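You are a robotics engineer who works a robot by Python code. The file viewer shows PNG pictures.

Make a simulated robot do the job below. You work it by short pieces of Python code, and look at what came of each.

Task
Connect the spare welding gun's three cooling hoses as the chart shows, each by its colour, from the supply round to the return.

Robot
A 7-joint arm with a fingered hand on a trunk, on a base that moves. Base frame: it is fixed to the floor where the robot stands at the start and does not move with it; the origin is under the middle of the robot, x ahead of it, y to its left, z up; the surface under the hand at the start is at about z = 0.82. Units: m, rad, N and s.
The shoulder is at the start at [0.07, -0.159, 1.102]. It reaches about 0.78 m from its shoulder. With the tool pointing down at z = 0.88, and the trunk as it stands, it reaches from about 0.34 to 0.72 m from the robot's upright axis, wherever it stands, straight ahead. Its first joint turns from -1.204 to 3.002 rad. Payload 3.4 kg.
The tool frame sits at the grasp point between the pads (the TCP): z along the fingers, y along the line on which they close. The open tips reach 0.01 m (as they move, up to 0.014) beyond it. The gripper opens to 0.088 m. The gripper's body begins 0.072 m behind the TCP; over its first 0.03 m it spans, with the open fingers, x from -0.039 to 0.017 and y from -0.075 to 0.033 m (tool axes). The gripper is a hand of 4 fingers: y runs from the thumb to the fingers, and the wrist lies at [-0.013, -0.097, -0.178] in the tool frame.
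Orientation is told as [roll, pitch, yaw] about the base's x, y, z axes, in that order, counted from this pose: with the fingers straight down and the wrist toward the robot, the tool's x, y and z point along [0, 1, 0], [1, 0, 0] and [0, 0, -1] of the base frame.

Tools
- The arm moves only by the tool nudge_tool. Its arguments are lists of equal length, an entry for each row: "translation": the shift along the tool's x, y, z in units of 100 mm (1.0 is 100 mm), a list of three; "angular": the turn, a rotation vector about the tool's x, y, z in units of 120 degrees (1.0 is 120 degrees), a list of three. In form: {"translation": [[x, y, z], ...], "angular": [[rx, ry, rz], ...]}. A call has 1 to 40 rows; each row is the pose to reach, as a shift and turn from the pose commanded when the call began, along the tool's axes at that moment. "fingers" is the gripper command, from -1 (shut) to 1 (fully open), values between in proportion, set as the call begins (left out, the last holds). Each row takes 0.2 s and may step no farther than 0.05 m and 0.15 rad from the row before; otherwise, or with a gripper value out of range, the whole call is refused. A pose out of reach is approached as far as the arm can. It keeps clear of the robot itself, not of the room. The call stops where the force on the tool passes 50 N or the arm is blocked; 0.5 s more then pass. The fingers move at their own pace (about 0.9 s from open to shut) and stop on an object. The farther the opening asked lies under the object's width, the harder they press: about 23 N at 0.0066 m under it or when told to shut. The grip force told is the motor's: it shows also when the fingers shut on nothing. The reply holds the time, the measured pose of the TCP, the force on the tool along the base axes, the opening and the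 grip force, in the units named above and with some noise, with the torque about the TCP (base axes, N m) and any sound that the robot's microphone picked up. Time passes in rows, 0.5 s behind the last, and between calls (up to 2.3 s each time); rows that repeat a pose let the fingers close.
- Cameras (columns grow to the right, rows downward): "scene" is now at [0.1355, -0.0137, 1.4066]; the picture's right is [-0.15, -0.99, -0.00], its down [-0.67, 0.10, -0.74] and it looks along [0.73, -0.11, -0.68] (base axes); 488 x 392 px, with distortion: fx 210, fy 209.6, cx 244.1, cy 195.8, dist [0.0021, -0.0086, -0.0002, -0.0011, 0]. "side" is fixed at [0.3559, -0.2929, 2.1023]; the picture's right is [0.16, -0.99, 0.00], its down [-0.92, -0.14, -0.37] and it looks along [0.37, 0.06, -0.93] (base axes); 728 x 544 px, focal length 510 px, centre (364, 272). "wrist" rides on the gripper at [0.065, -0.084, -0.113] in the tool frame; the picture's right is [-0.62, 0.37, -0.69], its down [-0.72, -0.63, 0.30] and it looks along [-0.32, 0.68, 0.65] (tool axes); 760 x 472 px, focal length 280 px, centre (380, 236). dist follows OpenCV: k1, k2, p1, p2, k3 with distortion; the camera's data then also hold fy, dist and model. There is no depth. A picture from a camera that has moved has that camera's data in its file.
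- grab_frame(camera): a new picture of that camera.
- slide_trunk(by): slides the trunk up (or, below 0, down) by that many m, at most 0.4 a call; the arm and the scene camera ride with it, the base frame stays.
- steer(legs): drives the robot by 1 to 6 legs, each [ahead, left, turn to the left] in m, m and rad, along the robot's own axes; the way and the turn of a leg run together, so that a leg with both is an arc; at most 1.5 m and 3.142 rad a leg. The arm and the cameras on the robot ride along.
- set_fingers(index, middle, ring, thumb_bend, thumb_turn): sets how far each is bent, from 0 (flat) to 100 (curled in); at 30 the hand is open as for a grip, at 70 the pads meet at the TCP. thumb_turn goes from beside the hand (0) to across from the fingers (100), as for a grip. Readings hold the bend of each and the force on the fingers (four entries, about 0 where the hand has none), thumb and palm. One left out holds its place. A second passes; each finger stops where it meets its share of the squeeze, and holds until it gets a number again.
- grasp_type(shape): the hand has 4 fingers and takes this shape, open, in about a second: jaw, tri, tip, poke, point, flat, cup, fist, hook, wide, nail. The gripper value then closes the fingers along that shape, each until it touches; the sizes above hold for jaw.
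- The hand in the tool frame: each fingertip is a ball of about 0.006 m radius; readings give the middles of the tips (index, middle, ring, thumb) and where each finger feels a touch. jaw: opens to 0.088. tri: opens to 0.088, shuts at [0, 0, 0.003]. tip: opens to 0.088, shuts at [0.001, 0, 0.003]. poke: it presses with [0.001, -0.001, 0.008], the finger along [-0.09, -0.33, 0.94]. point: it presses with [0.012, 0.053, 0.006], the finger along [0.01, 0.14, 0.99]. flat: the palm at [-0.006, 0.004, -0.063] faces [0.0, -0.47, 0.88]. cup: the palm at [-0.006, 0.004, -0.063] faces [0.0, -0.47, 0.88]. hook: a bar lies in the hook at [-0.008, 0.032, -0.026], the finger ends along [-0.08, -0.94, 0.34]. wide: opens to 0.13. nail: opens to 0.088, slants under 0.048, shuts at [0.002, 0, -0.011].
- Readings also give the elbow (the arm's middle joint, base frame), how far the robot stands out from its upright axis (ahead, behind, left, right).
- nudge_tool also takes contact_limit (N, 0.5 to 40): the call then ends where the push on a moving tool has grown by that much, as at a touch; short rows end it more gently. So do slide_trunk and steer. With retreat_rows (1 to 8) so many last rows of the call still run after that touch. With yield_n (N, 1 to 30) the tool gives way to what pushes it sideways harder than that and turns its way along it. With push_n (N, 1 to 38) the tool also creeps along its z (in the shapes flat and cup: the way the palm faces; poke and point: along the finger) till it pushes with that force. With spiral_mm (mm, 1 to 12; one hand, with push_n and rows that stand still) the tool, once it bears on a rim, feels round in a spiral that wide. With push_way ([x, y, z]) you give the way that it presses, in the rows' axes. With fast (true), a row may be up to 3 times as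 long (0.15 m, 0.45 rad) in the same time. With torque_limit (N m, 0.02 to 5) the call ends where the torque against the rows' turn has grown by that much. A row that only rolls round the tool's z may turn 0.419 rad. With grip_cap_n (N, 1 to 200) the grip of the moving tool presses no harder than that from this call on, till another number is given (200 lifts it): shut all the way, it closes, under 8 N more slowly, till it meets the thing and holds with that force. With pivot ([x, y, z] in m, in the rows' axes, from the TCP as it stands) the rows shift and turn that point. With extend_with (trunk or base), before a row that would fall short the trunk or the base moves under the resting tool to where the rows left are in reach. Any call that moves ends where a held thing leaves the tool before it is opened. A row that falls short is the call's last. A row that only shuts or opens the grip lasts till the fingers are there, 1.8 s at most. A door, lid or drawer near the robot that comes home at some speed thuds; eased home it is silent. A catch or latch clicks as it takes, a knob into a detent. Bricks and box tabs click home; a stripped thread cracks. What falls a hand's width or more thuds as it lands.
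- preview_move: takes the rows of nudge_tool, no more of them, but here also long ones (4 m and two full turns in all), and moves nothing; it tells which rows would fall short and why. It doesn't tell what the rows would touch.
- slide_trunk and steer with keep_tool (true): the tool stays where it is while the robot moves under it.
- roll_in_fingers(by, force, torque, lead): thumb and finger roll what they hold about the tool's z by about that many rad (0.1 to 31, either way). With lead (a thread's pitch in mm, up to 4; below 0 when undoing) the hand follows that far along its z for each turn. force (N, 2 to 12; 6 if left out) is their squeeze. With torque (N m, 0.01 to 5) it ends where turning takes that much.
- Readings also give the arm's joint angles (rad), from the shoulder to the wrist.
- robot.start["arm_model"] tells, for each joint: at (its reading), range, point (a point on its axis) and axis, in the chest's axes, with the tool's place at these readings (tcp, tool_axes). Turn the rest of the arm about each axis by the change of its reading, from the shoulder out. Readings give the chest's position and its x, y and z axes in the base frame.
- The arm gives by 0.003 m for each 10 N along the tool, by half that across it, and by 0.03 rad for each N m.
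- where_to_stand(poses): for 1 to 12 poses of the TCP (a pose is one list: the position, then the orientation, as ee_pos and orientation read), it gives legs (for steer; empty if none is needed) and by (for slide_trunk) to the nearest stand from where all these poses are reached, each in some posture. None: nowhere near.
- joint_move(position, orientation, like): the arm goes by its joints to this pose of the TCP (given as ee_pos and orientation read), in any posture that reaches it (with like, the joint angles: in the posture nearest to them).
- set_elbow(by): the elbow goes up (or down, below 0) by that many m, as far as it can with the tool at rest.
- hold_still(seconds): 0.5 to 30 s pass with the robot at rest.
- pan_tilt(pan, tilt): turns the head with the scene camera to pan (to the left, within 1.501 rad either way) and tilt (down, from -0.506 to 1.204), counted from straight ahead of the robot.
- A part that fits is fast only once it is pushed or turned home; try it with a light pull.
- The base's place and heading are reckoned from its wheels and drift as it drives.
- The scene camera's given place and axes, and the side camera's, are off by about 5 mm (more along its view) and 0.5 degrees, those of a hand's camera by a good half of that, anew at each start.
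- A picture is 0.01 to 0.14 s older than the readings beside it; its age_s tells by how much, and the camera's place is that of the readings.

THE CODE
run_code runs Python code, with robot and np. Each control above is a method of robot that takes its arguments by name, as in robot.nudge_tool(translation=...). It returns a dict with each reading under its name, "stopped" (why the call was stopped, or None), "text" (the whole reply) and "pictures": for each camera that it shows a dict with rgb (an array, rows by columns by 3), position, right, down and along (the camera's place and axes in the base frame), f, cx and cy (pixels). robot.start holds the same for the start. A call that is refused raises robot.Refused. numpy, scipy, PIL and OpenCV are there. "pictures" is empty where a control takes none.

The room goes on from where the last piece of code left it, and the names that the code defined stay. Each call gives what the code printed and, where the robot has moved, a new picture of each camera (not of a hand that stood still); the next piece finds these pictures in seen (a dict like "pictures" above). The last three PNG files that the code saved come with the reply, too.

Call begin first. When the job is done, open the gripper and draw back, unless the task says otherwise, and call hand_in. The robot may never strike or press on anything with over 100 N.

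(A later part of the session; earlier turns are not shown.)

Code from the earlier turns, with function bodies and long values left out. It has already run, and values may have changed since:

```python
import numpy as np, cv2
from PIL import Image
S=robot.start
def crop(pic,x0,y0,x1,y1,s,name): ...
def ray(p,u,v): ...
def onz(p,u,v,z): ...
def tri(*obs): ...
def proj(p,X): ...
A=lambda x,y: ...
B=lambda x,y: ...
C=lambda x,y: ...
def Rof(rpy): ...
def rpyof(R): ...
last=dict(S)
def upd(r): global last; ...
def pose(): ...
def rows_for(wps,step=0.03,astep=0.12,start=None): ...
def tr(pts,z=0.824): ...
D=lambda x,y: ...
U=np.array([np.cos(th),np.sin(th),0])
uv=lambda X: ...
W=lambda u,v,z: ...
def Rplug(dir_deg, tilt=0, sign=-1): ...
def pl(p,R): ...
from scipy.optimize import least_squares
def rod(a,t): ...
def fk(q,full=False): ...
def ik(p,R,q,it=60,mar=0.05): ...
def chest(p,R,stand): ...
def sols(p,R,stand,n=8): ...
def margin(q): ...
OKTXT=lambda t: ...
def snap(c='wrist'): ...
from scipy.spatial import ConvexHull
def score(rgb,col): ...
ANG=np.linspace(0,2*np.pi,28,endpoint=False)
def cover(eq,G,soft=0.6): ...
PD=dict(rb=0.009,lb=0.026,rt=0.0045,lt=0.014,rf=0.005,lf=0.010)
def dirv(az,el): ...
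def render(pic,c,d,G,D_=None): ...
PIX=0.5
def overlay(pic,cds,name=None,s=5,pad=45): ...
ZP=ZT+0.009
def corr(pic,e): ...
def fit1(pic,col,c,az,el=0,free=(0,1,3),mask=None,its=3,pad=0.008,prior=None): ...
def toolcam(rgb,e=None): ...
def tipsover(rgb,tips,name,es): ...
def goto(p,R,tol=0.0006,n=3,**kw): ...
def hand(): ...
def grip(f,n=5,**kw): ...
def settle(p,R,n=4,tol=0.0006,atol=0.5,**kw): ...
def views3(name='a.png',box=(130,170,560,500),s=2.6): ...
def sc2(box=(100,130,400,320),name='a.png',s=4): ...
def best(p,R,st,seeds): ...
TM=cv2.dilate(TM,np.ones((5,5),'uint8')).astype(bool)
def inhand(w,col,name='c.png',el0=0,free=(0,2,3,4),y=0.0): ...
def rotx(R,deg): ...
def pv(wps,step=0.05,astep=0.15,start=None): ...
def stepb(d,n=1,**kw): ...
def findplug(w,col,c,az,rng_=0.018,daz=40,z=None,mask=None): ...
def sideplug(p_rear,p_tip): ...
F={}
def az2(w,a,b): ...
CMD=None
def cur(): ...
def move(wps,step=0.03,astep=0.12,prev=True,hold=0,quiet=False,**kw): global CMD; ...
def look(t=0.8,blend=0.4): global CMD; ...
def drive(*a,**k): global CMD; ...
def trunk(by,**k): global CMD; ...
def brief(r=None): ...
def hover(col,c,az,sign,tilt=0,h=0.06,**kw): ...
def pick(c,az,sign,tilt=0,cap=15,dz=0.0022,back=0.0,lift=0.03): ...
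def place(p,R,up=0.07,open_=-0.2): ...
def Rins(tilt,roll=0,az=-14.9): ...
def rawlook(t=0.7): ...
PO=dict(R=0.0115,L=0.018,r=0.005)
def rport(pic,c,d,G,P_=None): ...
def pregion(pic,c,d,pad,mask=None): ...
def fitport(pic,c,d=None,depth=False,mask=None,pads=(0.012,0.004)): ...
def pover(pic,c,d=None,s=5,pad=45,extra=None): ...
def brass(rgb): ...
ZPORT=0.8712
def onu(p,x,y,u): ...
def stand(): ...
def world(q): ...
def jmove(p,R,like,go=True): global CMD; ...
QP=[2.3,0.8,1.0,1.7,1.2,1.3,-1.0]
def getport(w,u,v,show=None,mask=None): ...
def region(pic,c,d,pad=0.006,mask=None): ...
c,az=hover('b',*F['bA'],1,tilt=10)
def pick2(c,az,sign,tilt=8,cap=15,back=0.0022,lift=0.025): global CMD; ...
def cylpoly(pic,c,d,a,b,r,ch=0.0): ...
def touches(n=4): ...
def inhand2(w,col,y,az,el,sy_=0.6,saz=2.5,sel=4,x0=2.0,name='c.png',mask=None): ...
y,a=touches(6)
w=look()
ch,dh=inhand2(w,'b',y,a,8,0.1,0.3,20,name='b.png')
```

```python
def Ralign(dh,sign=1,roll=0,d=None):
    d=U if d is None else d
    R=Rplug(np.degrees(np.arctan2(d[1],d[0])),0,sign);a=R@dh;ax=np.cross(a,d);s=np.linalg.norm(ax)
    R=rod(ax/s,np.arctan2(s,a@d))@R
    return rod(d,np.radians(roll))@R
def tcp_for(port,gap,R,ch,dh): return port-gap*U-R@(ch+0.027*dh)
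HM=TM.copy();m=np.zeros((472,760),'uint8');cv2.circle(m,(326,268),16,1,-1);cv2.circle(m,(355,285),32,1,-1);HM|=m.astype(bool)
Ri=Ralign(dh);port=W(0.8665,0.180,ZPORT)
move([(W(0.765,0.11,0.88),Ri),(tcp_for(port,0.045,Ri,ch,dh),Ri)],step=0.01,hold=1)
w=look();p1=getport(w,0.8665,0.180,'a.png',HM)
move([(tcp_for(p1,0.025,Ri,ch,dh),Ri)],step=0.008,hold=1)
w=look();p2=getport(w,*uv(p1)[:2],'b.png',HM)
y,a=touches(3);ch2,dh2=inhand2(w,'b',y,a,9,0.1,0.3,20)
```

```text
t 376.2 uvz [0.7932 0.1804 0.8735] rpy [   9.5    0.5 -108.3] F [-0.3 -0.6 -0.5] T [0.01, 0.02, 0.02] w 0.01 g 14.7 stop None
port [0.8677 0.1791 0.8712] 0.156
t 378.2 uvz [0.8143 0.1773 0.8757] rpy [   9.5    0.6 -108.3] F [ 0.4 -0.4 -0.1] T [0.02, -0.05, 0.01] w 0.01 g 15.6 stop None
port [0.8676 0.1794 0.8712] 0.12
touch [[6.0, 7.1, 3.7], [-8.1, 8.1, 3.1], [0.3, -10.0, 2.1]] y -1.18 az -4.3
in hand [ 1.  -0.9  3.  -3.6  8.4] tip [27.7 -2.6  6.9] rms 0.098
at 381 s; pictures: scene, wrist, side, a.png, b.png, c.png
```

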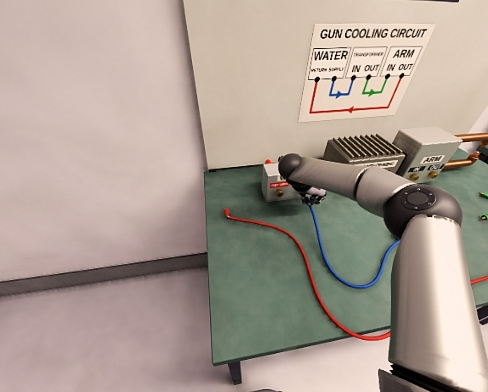

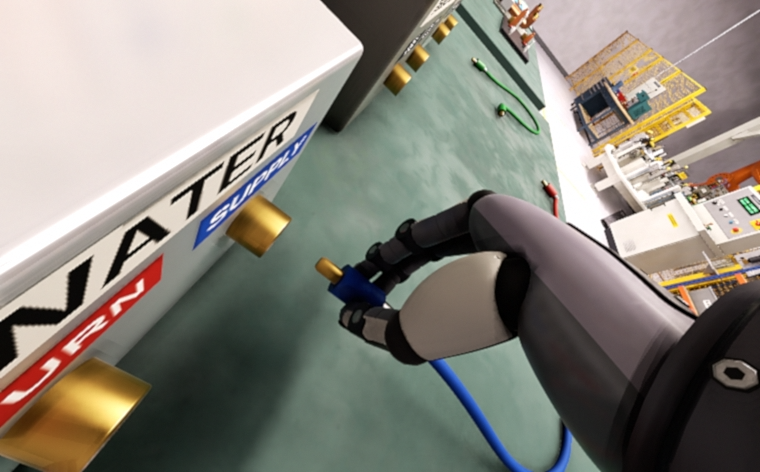

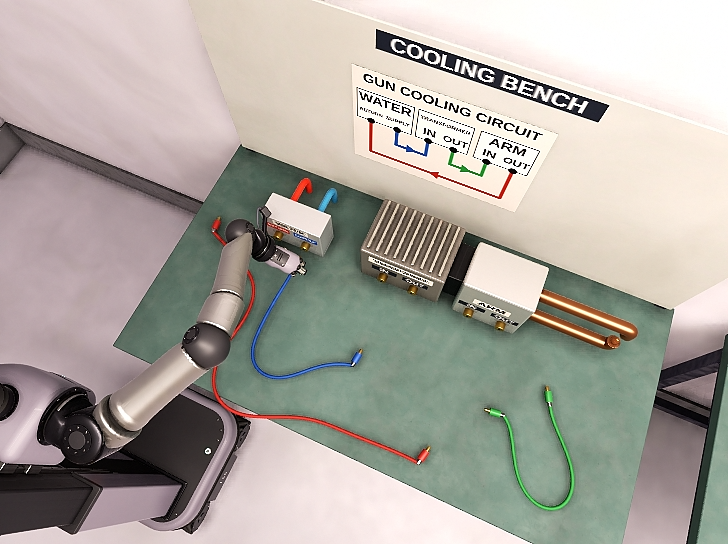

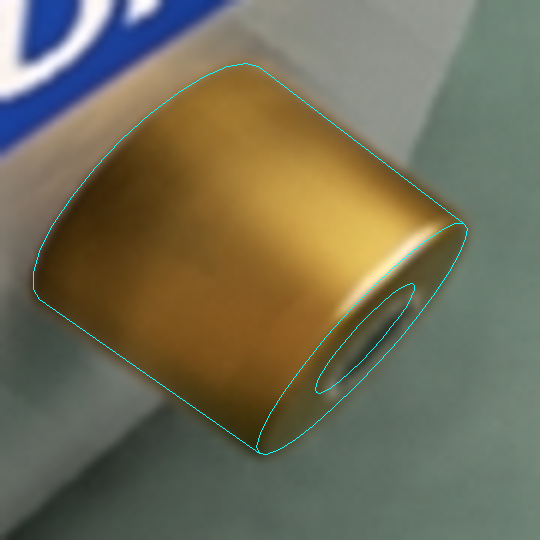

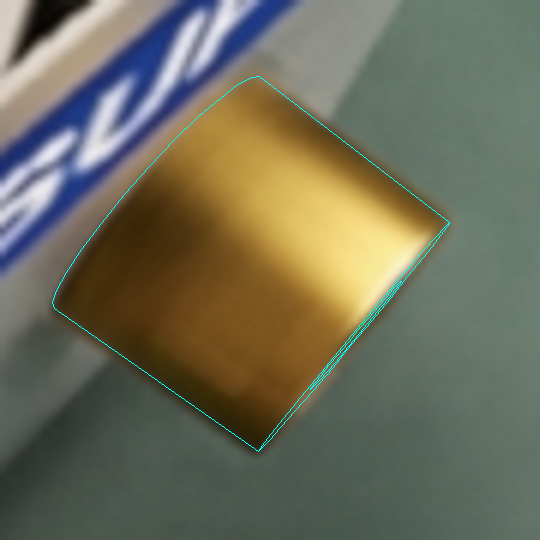

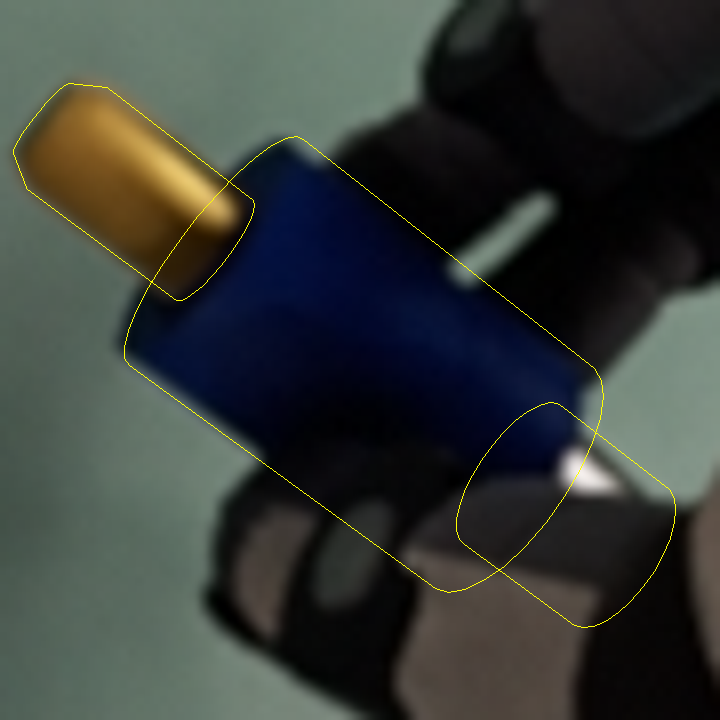

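```python
ch,dh=(ch+ch2)/2,(dh+dh2)/np.linalg.norm(dh+dh2);port=(p1+p2)/2
def tipnow(ch,dh):
    p,R=pose();return p+R@(ch+0.027*dh)
def rel(port): return np.round(uv(tipnow(ch,dh)-port)*1000,1)
move([(tcp_for(port,0.007,Ri,ch,dh),Ri)],step=0.005,hold=1,grip_cap_n=20)
w=look();p3=getport(w,*uv(port)[:2],None,HM);print('rel',rel(p3),rel(port));crop(w,250,190,430,350,6,'a.png');hand()
```

```text
t 381.7 uvz [0.8332 0.1785 0.8722] rpy [   9.9    0.5 -108.9] F [-0.3  1.1 -0.1] T [0.0, 0.03, -0.01] w 0.0089 g 20.6 stop None
port [0.8669 0.1801 0.8712] 0.272
rel [-5.1 -1.2 -0.9] [-5.8 -0.3 -0.9]
tips [[0.007, 0.0102, 0.0043], [-0.0082, 0.0114, 0.0028], [-0.0205, -0.0038, -0.0549], [-0.0005, -0.0129, 0.0015]] ff [11.8, 8.0, 0.0, 0.1, 19.7, 0.0] touch [[0.0072, 0.0068, 0.0041], [-0.0091, 0.0066, 0.0026], None, [0.0001, -0.0106, 0.0027]] q [1.908, 0.525, 0.857, 1.096, 1.452, 1.452, -0.923]
at 383 s; pictures: scene, wrist, side, a.png
```

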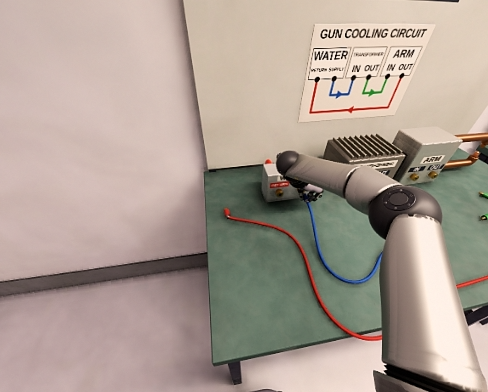

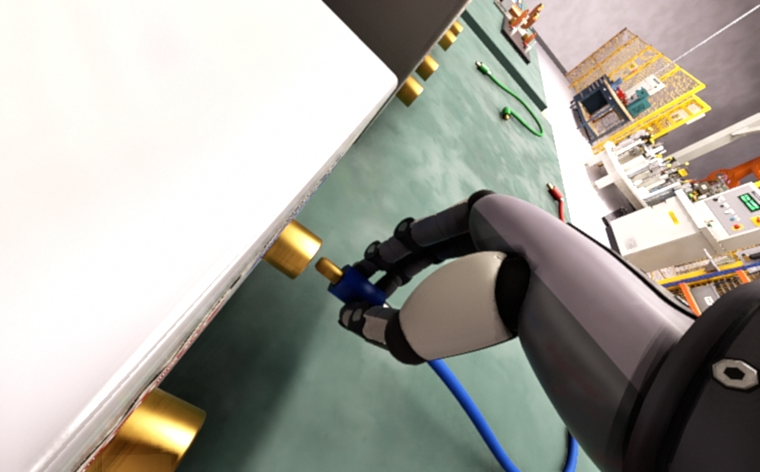

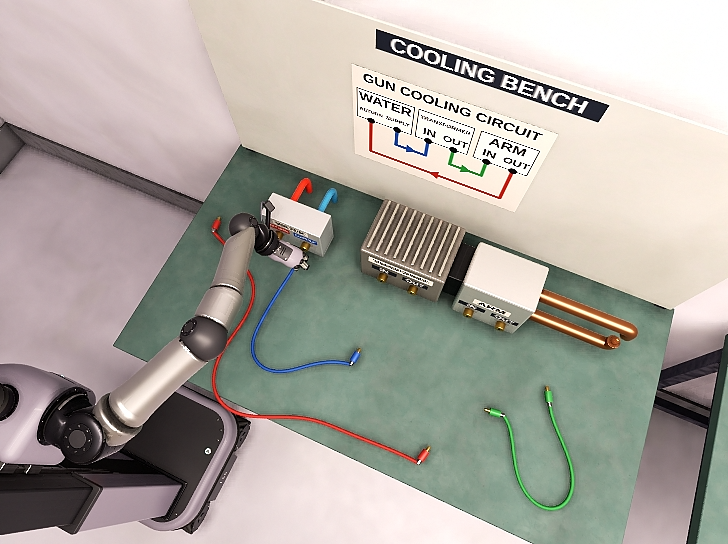

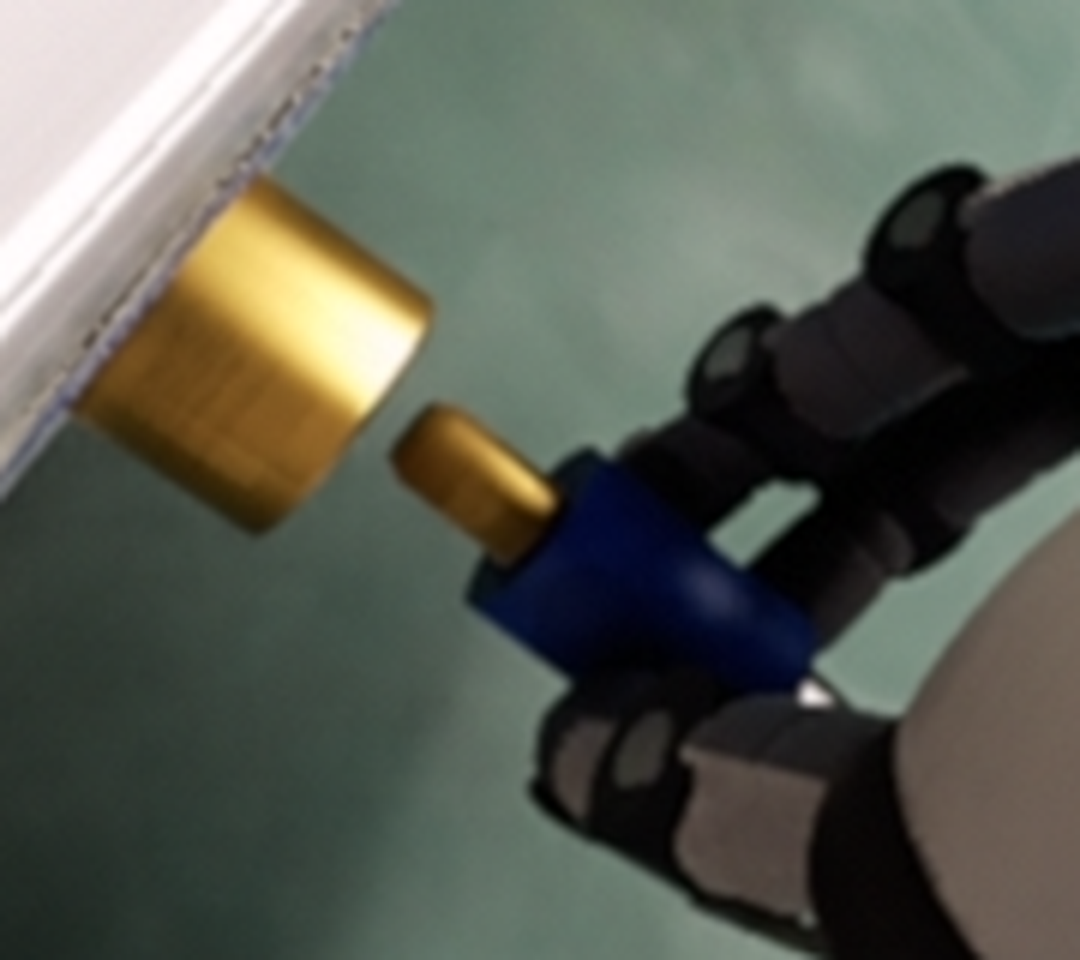

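```python
def portmask(w,port):
    q,eq=cylpoly(w,port,U,0,PO['L'],PO['R']);m=np.zeros((472,760),'uint8');cv2.fillPoly(m,[np.round(q).astype(np.int32)],1);return cv2.dilate(m,np.ones((7,7),'uint8')).astype(bool)
y,a=touches(4);w=look();ch,dh=inhand2(w,'b',y,a,8,0.1,0.3,20,mask=TM|portmask(w,port))
print(rel(port),uv(pose()[1]@dh))
def relover(w,port,ch,dh,name='a.png'):
    s=7;x0,y0=250,190;im=np.array(Image.fromarray(w['rgb']).crop((x0,y0,x0+160,y0+140)).resize((160*s,140*s),Image.BICUBIC));tc=toolcam(w['rgb'])
    L=lambda q,c,cl=True:cv2.polylines(im,[np.round((q-[x0,y0])*s).astype(np.int32)],cl,c,1)
    L(cylpoly(w,port,U,0,PO['L'],PO['R'])[0],(0,255,255));L(proj(w,np.array([port+0.02*U,port-0.05*U])),(0,255,255),False)
    L(cylpoly(tc,ch,dh,0.013,0.027,PD['rt'])[0],(255,255,0));L(cylpoly(tc,ch,dh,-0.013,0.013,PD['rb'])[0],(255,255,0));L(proj(tc,np.array([ch-0.02*dh,ch+0.05*dh])),(255,255,0),False)
    Image.fromarray(im).save(name)
relover(w,port,ch,dh)
```

```text
touch [[8.4, 5.9, 3.8], [-8.8, 7.6, 3.2], [-0.0, -10.3, 2.0]] y -1.74 az -5.7
in hand [ 1.1 -1.6  3.2 -6.5 29.5] tip [24.4 -4.2 16.5] rms 0.149
[ -7.4   1.5 -10.7] [ 0.942   0.035  -0.3338]
at 385 s; pictures: scene, wrist, side, c.png, a.png
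```

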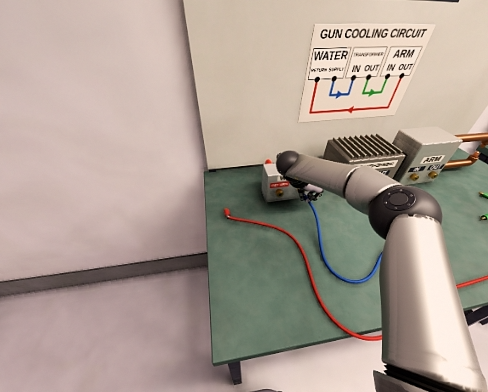

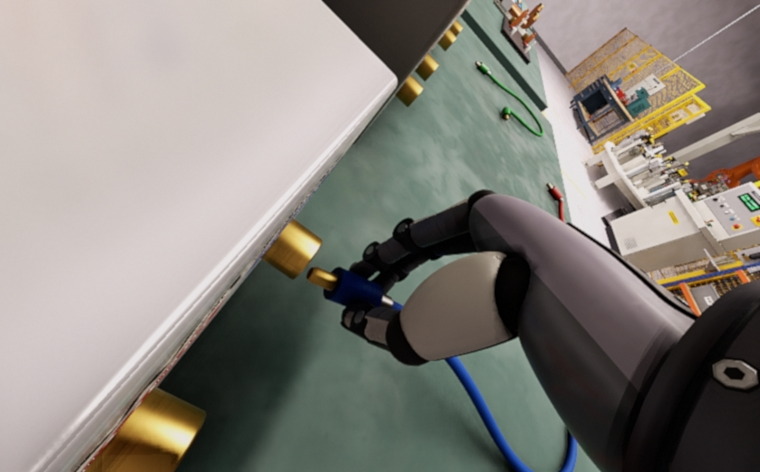

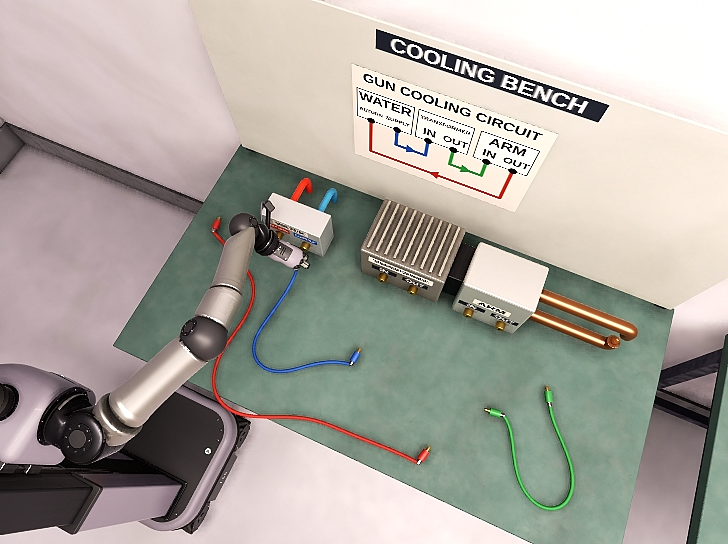

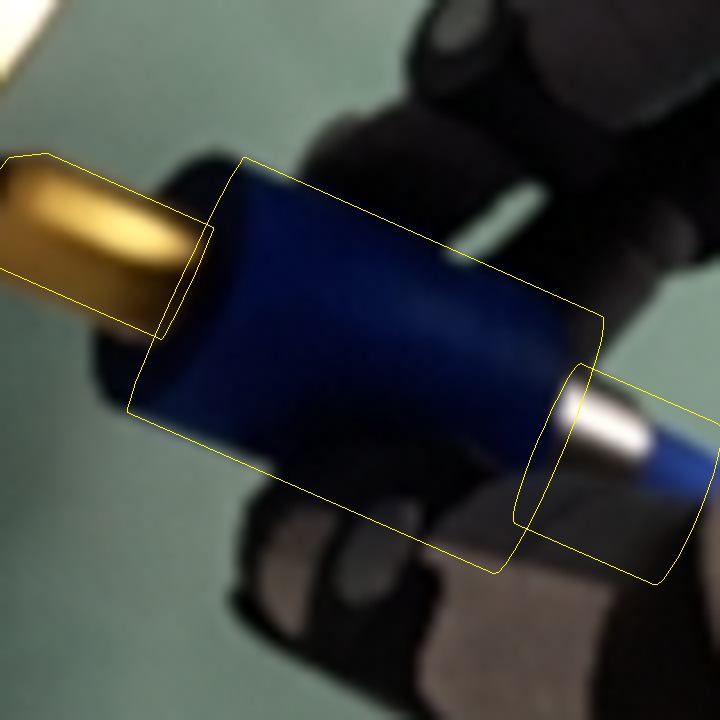

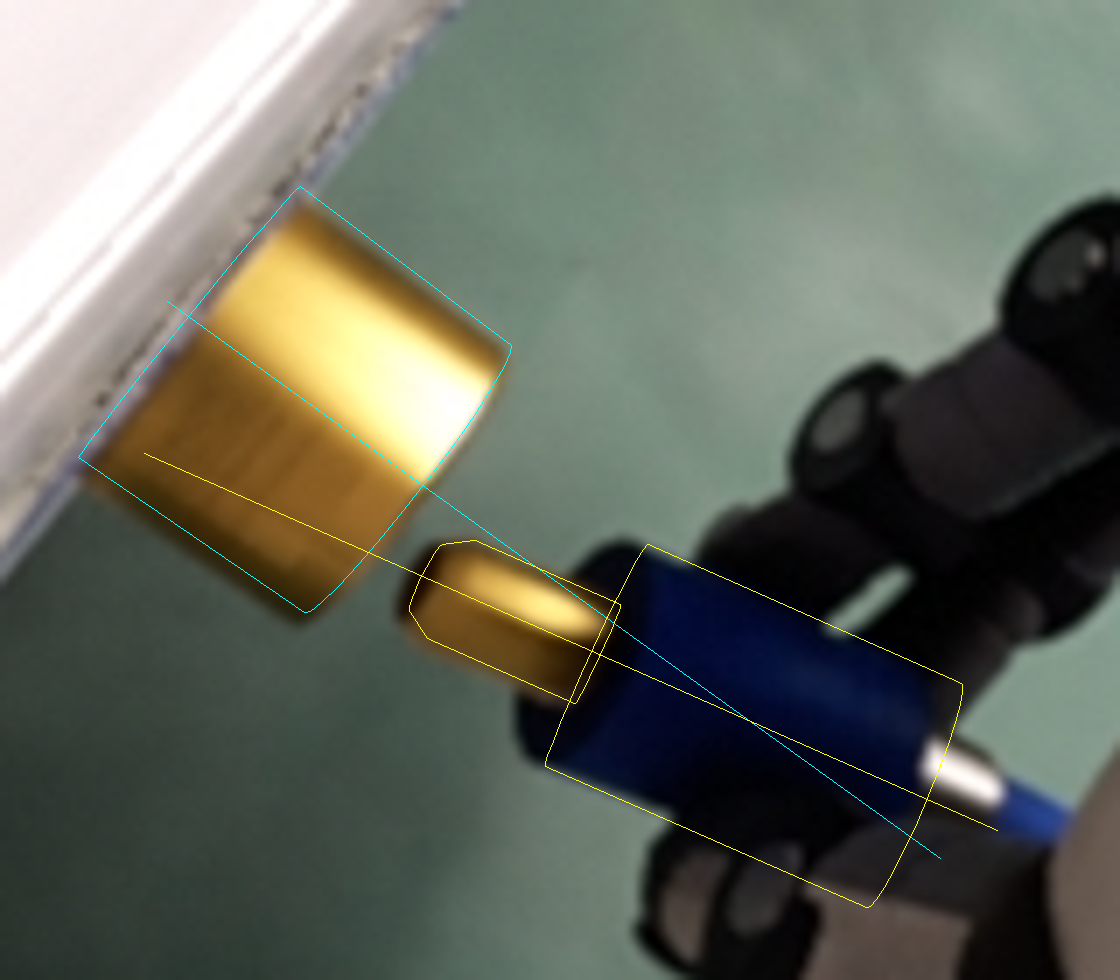

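```python
p,R=cur();move([(p-0.03*U,R)],step=0.01,grip_cap_n=11);hand()
w=look();hand();crop(w,290,230,430,350,7,'b.png')
```

```text
t 386.6 uvz [0.8014 0.178  0.8734] rpy [   9.7    0.4 -108.7] F [ 0.6  0.6 -0.4] T [0.02, -0.01, -0.01] w 0.007 g 7.9 stop None
tips [[0.0077, 0.008, 0.0036], [-0.0073, 0.0112, 0.0029], [-0.0205, -0.0038, -0.0549], [-0.0006, -0.0146, 0.0029]] ff [5.7, 7.2, 0.0, 0.1, 9.3, 0.0] touch [[0.0072, 0.0054, 0.0042], [-0.0054, 0.0092, 0.004], None, [0.0001, -0.0104, 0.0031]] q [1.986, 0.623, 0.829, 1.314, 1.424, 1.477, -0.827]
tips [[0.0077, 0.008, 0.0036], [-0.0073, 0.0112, 0.0029], [-0.0205, -0.0038, -0.0549], [-0.0006, -0.0146, 0.0029]] ff [5.6, 7.2, 0.0, 0.1, 9.1, 0.0] touch [[0.0073, 0.0044, 0.0044], [-0.0053, 0.0083, 0.0039], None, [-0.0003, -0.01, 0.0029]] q [1.986, 0.621, 0.831, 1.311, 1.428, 1.477, -0.833]
at 387 s; pictures: scene, wrist, side, b.png
```

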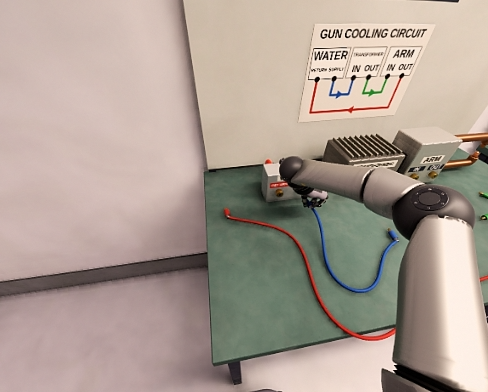

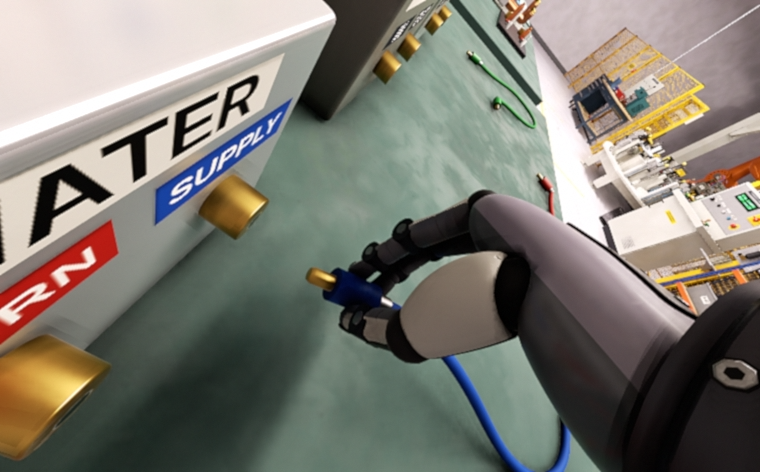

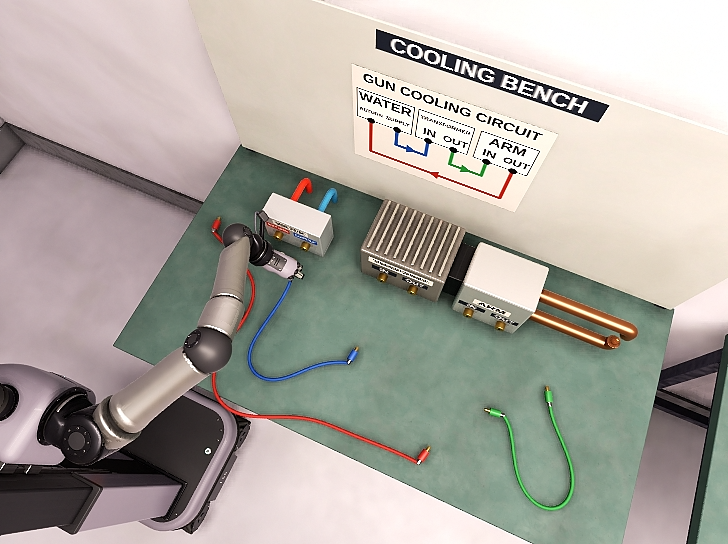

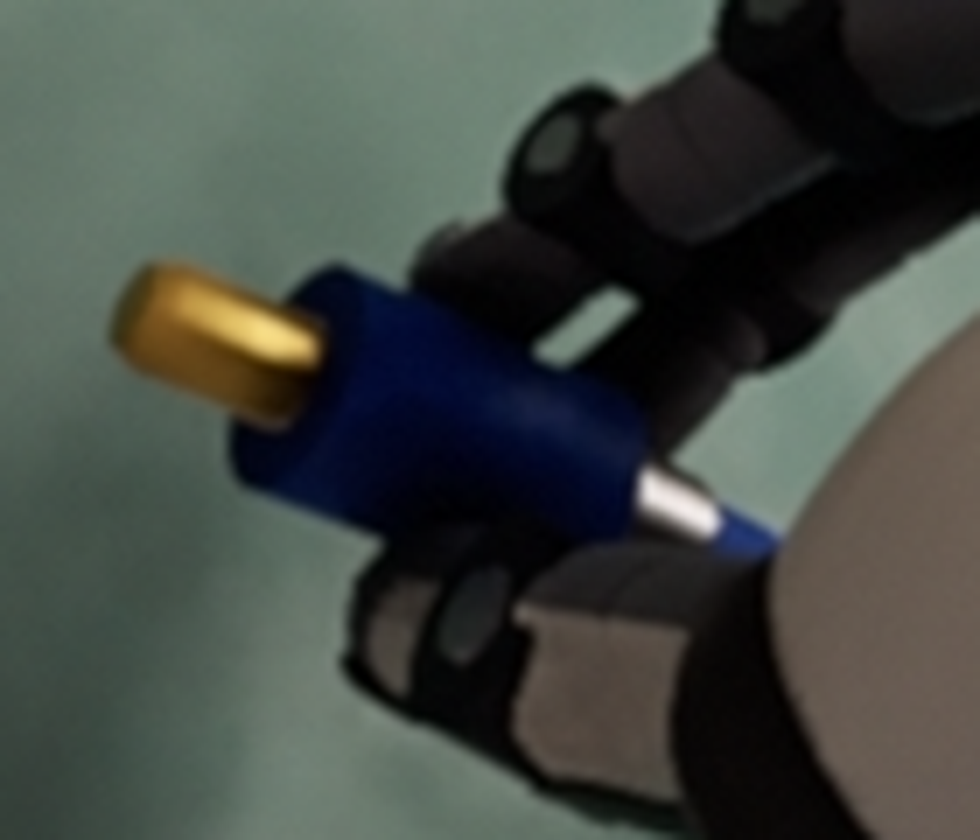

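```python
place(W(0.775,0.15,0.8335),Rplug(5,8,1),up=0.03,open_=-0.3)
c,az=hover('b',W(0.779,0.15,ZP),-10,1,tilt=6)
pick2(c,az,1,tilt=6,cap=14,back=0.0005)
y,a=touches(5);w=look();ch,dh=inhand2(w,'b',y,a,6,0.1,0.3,20)
```

```text
t 390.5 uvz [0.7735 0.1493 0.8334] rpy [  8.   -0.2 -85.1] F [-0.1 -0.  -0.1] T [0.01, 0.01, 0.04] w 0.007 g 8.1 stop None
t 392.1 uvz [0.7735 0.1497 0.8336] rpy [  8.   -0.2 -85.1] F [0.2 0.  0. ] T [0.03, -0.01, 0.01] w 0.0318 g 0.1 stop None
t 393.2 uvz [0.7735 0.1495 0.8651] rpy [  8.   -0.2 -85.1] F [-0.1  0.3  0. ] T [0.0, 0.02, 0.01] w 0.0318 g 0.1 stop None
plug b uv [0.7827 0.1522 0.8297] az -10.3 score 1.6 rms 0.056
t 399.9 uvz [0.7809 0.1513 0.8316] rpy [   6.2    0.1 -100.4] F [ 0.3 -0.3  1.8] T [-0.06, 0.01, 0.03] w 0.0279 g 0.1 stop stopped in row 7: the force on the tool changed by as much as was asked; the commanded pose now lies on the row's line, as far along as the tool got
at [-1.  -1.   1.9] F [-0.04, -0.22, 1.81]
t 402.4 uvz [0.781  0.1512 0.8315] rpy [   6.2    0.1 -100.4] F [ 0.4 -0.4  1.8] T [-0.02, 0.0, 0.0] w 0.0114 g 13.8 stop None
tips [[0.0085, 0.0108, 0.003], [-0.0082, 0.0104, 0.0033], [-0.0213, -0.0054, -0.0526], [-0.0003, -0.0136, 0.0024]] ff [6.0, 8.7, 0.0, 0.1, 12.8, 0.1] touch [[0.0088, 0.0077, 0.0034], [-0.0078, 0.0078, 0.0055], None, [-0.0009, -0.0088, 0.0019]] q [1.965, 0.728, 0.77, 1.421, 1.33, 1.36, -0.92]
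t 404.0 uvz [0.7807 0.1519 0.8553] rpy [   6.3    0.1 -100.4] F [-0.7  0.1 -0.3] T [-0.03, -0.03, -0.02] w 0.0113 g 14.5 stop None
tips [[0.0085, 0.0108, 0.003], [-0.0085, 0.0111, 0.0038], [-0.0204, -0.0044, -0.0551], [-0.0003, -0.0136, 0.0024]] ff [6.1, 6.6, 0.0, 0.0, 12.5, 0.0] touch [[0.008, 0.0083, 0.0034], [-0.0081, 0.0068, 0.0028], None, [0.0004, -0.0091, 0.0027]] q [2.016, 0.738, 0.777, 1.433, 1.349, 1.396, -0.953]
touch [[7.3, 7.2, 2.9], [-8.1, 7.2, 2.9], [-0.0, -8.9, 1.6]] y -0.84 az -0.1
in hand [-1.5 -0.6  2.5  0.4  5.9] tip [25.3 -0.4  5.2] rms 0.096
at 407 s; pictures: scene, wrist, side, b.png, c.png
```

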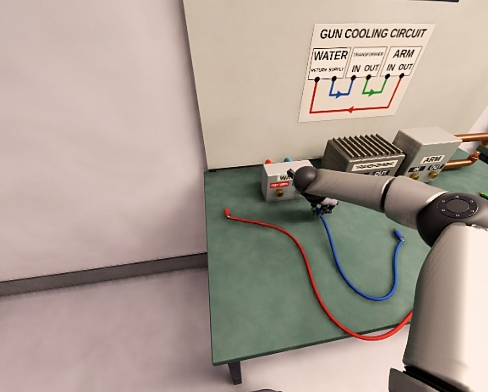

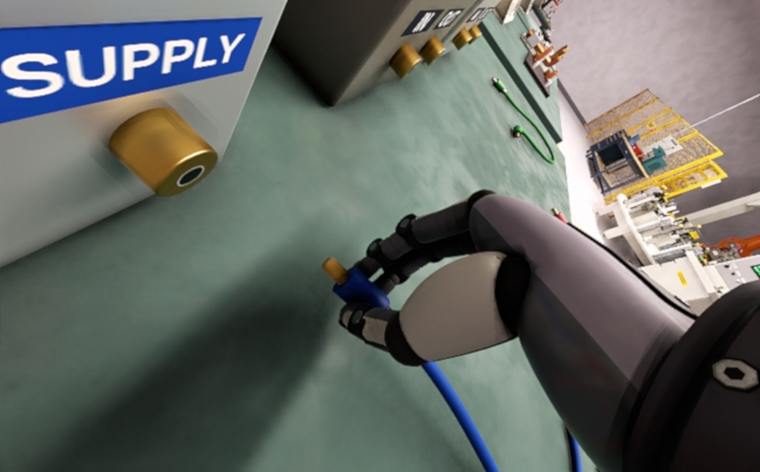

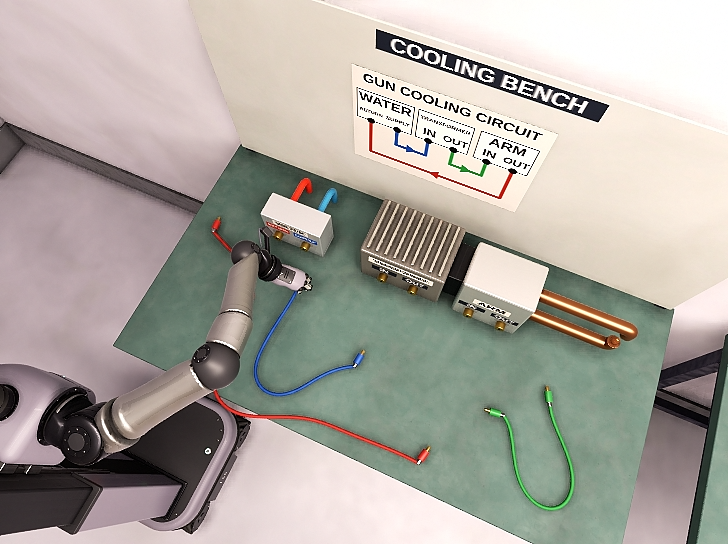

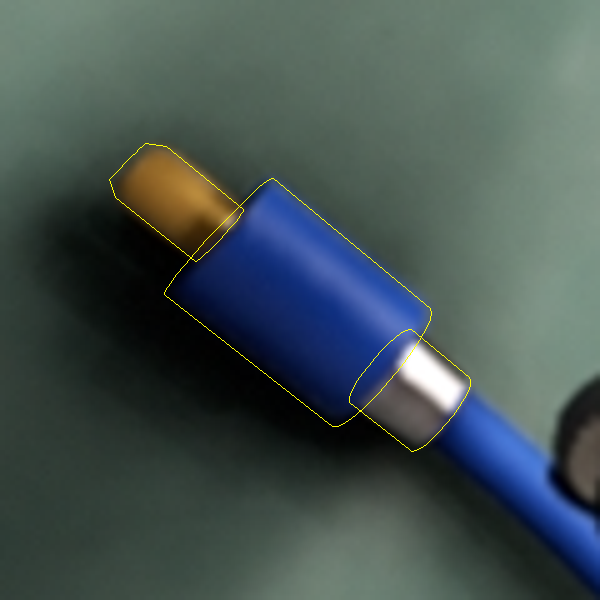

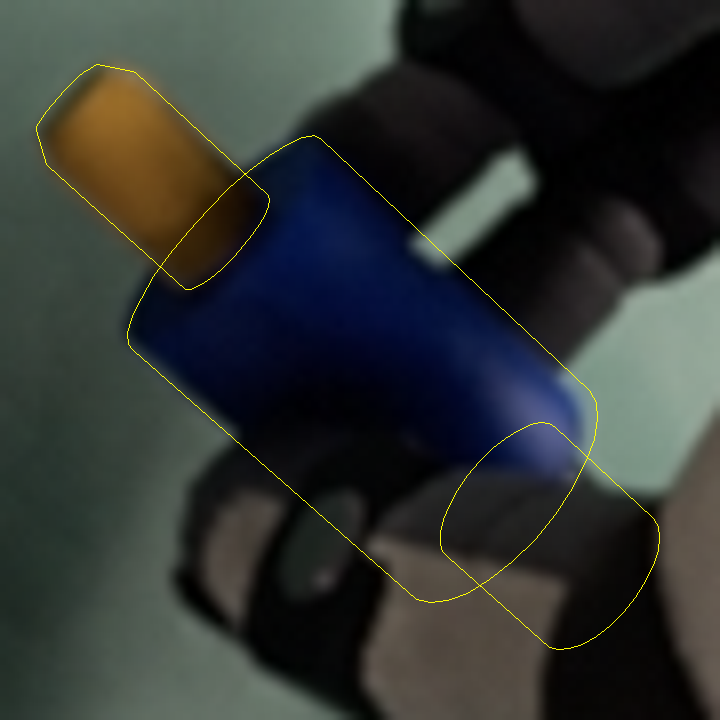

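```python
def lineup(col,u,v,el,roll=0,ports=None):
    global ch,dh,port,Ri
    Ri=Ralign(dh,1,roll);port=W(u,v,ZPORT)
    move([(tcp_for(port,0.045,Ri,ch,dh),Ri)],step=0.01,astep=0.08,hold=1,quiet=True,contact_limit=5)
    w=look();p1=getport(w,u,v,None,HM)
    move([(tcp_for(p1,0.028,Ri,ch,dh),Ri)],step=0.008,hold=1,quiet=True,contact_limit=4)
    w=look();p2=getport(w,*uv(p1)[:2],'b.png',HM);port=(p1+p2)/2
    y,a=touches(4);w=look(0.5,0);ch,dh=inhand2(w,col,y,a,el,0.1,0.3,20,x0=ch[0]*1000);Ri=Ralign(dh,1,roll)
    move([(tcp_for(port,0.007,Ri,ch,dh),Ri)],step=0.005,hold=1,contact_limit=4)
    w=look();print('rel',rel(port));relover(w,port,ch,dh);return w
p,R=cur();move([(p+[0,0,0.02],R)],quiet=True)
w=lineup('b',0.8676,0.1793,6)
```

```text
port [0.8673 0.181  0.8712] 0.149
port [0.8664 0.1806 0.8712] 0.128
touch [[7.5, 7.0, 3.3], [-7.1, 7.4, 3.1], [-0.1, -9.9, 2.8]] y -1.36 az -1.6
in hand [-1.6 -1.1  2.2 -1.1  5.8] tip [25.3 -1.7  4.9] rms 0.107
t 416.6 uvz [0.8341 0.1809 0.8729] rpy [   5.8    0.2 -105.9] F [-0.1 -0.7 -0.1] T [0.01, 0.02, -0.01] w 0.0105 g 14.3 stop None
rel [-7.1  1.1 -0.6]
at 417 s; pictures: scene, wrist, side, b.png, c.png, a.png
```

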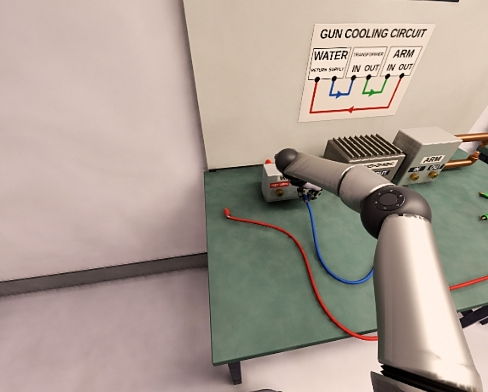

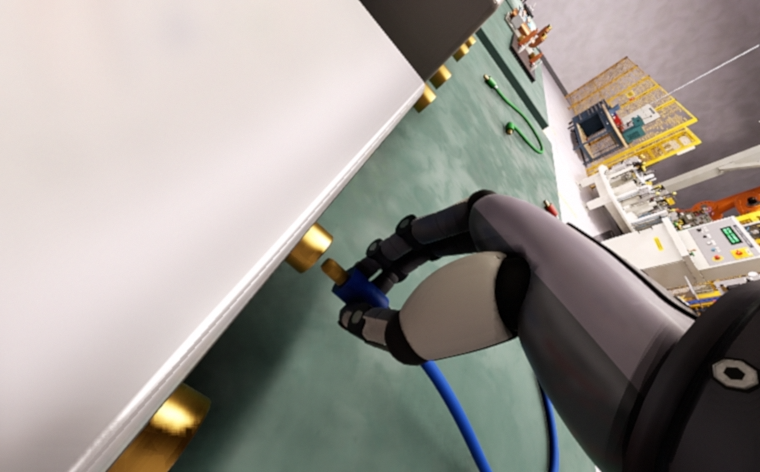

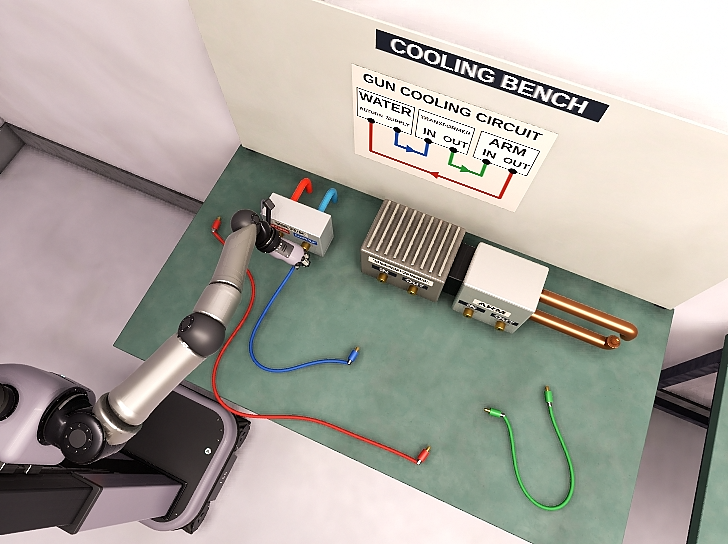

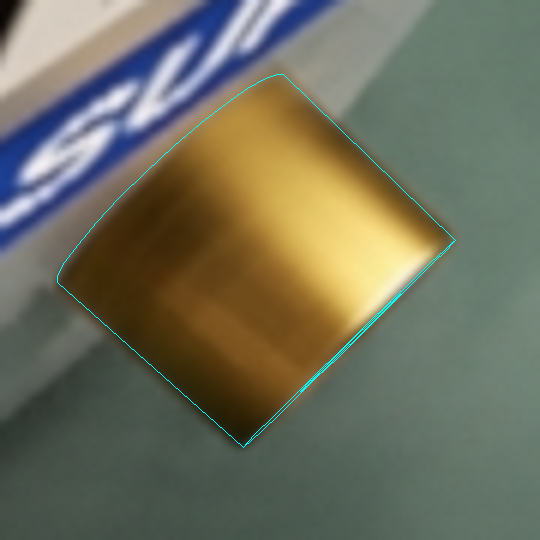

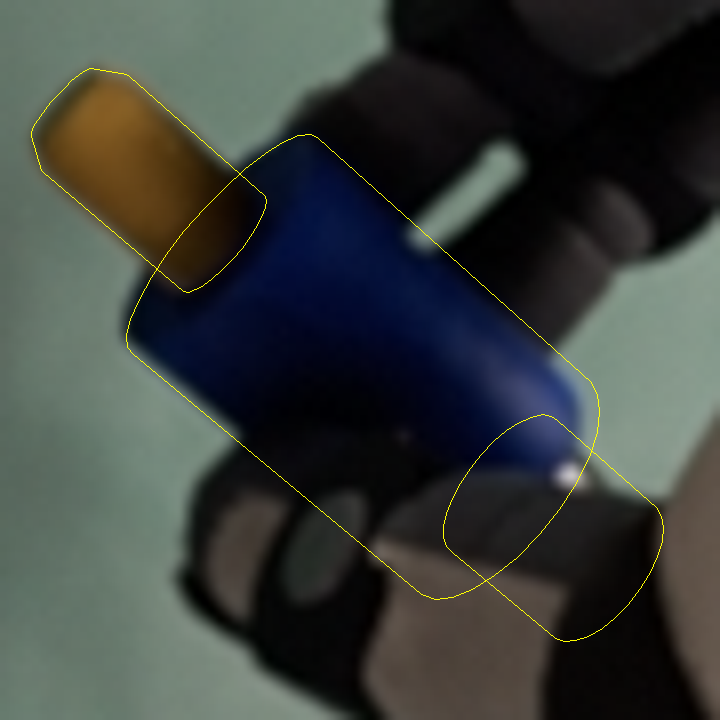

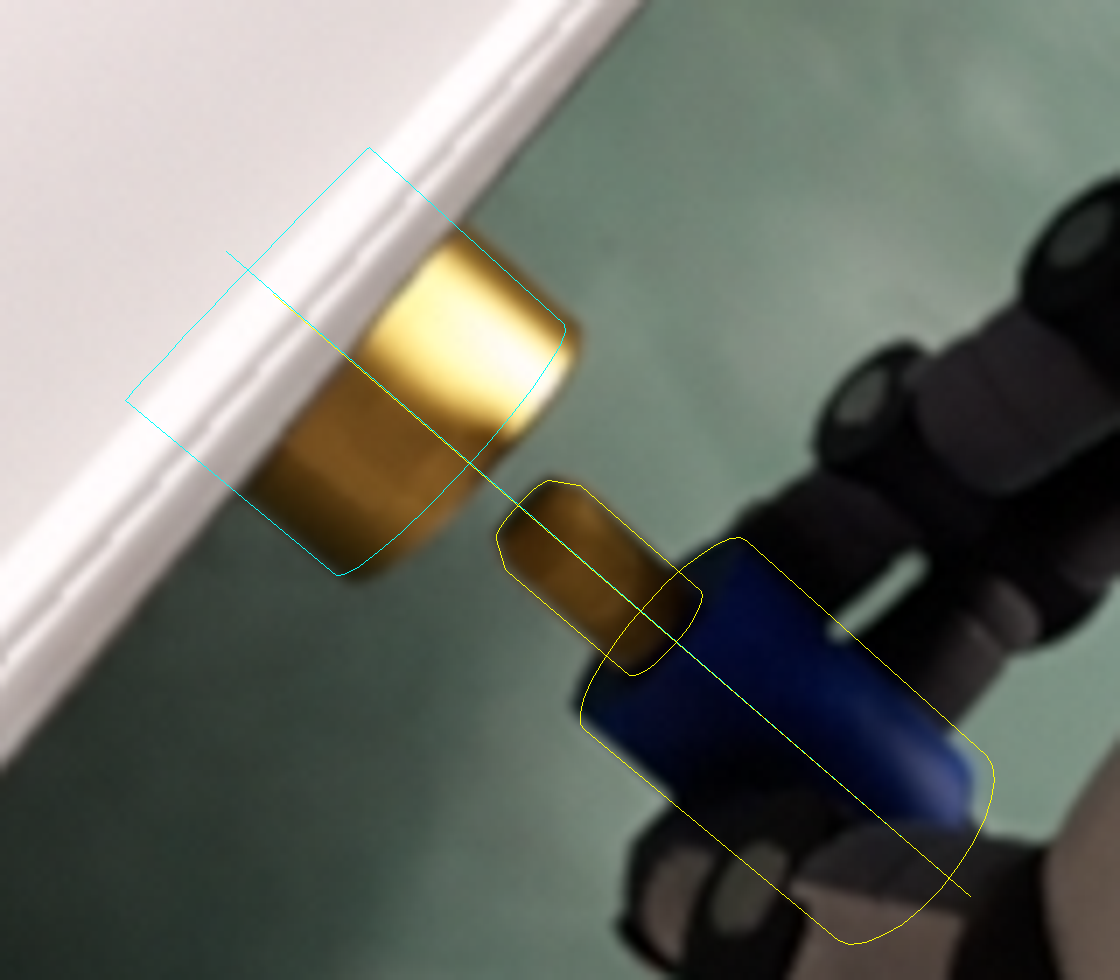

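```python
def feed(d,lim,step=0.001):
    p,R=cur();r=move([(p+d*U,R)],step=step,contact_limit=lim,prev=False)
    r2=upd(robot.hold_still(seconds=0.5));print('  rel',rel(port),'F',np.round(uv(np.array(r2['mean force'])),1),[ (k,r2[k]) for k in r2 if k not in S and k not in('mean force','touch')]);return r
r=feed(0.016,6);print(r['text']);hand()
w=look(0.5,0);relover(w,port,ch,dh)
```

```text
t 420.9 uvz [0.8441 0.1795 0.8731] rpy [   5.8    0.2 -105.9] F [-2.2  0.4 -0.5] T [-0.01, 0.0, 0.02] w 0.0112 g 13.1 stop stopped in row 15: the force on the tool changed by as much as was asked; the commanded pose now lies on the row's line, as far along as the tool got
  rel [ 3.  -0.1 -0.4] F [-2.6  0.1 -0.7] []
clock: 420.9
ee_pos: [0.8619, -0.0436, 0.8731]
orientation: [0.101, 0.004, -1.849]
force: [-2.0, 0.9, -0.5]
ft_torque: [-0.01, 0.0, 0.02]
gripper_width: 0.0112
grip_force: 13.1
shape: tri
bend: [66.0, 66.0, 100.0, 63.0, 100.0]
finger forces: [5.2, 7.7, 0.1, 0.0, 13.2, 0.0]
fingertips: [[0.0068, 0.0112, 0.0031], [-0.0066, 0.0106, 0.0035], [-0.0204, -0.0044, -0.0551], [0.0003, -0.0129, 0.0024]]
touch: [[0.0077, 0.0076, 0.003], [-0.0072, 0.0063, 0.0035], -, [0.0001, -0.0103, 0.0023]]
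joint angles: [1.854, 0.445, 0.864, 0.918, 1.501, 1.457, -1.098]
elbow: [0.5728, 0.0728, 1.1164]
joints allow a turn about the tool's z of: [0.349, -1.745]
trunk travel left (down, up): [-0.681, 0.159]
robot x, y, heading: [0.325, 0.4116, -0.265]
stands out: [0.71, 0.243, 0.258, 0.341]
chest position: [0.3263, 0.4074, 1.0576]
chest axes: [[0.965, -0.2621, -0.0007], [0.2621, 0.965, 0.0012], [0.0003, -0.0013, 1.0]]
head pan, tilt: [-0.15, 0.742]
stopped in row 15: the force on the tool changed by as much as was asked; the commanded pose now lies on the row's line, as far along as the tool got
tips [[0.0068, 0.0112, 0.0031], [-0.0066, 0.0106, 0.0035], [-0.0204, -0.0044, -0.0551], [0.0003, -0.0129, 0.0024]] ff [5.3, 7.8, 0.0, 0.1, 13.2, 0.1] touch [[0.0072, 0.007, 0.0025], [-0.0068, 0.0069, 0.0025], None, [-0.0006, -0.01, 0.0023]] q [1.854, 0.445, 0.864, 0.918, 1.501, 1.457, -1.098]
at 422 s; pictures: scene, wrist, side, a.png
```

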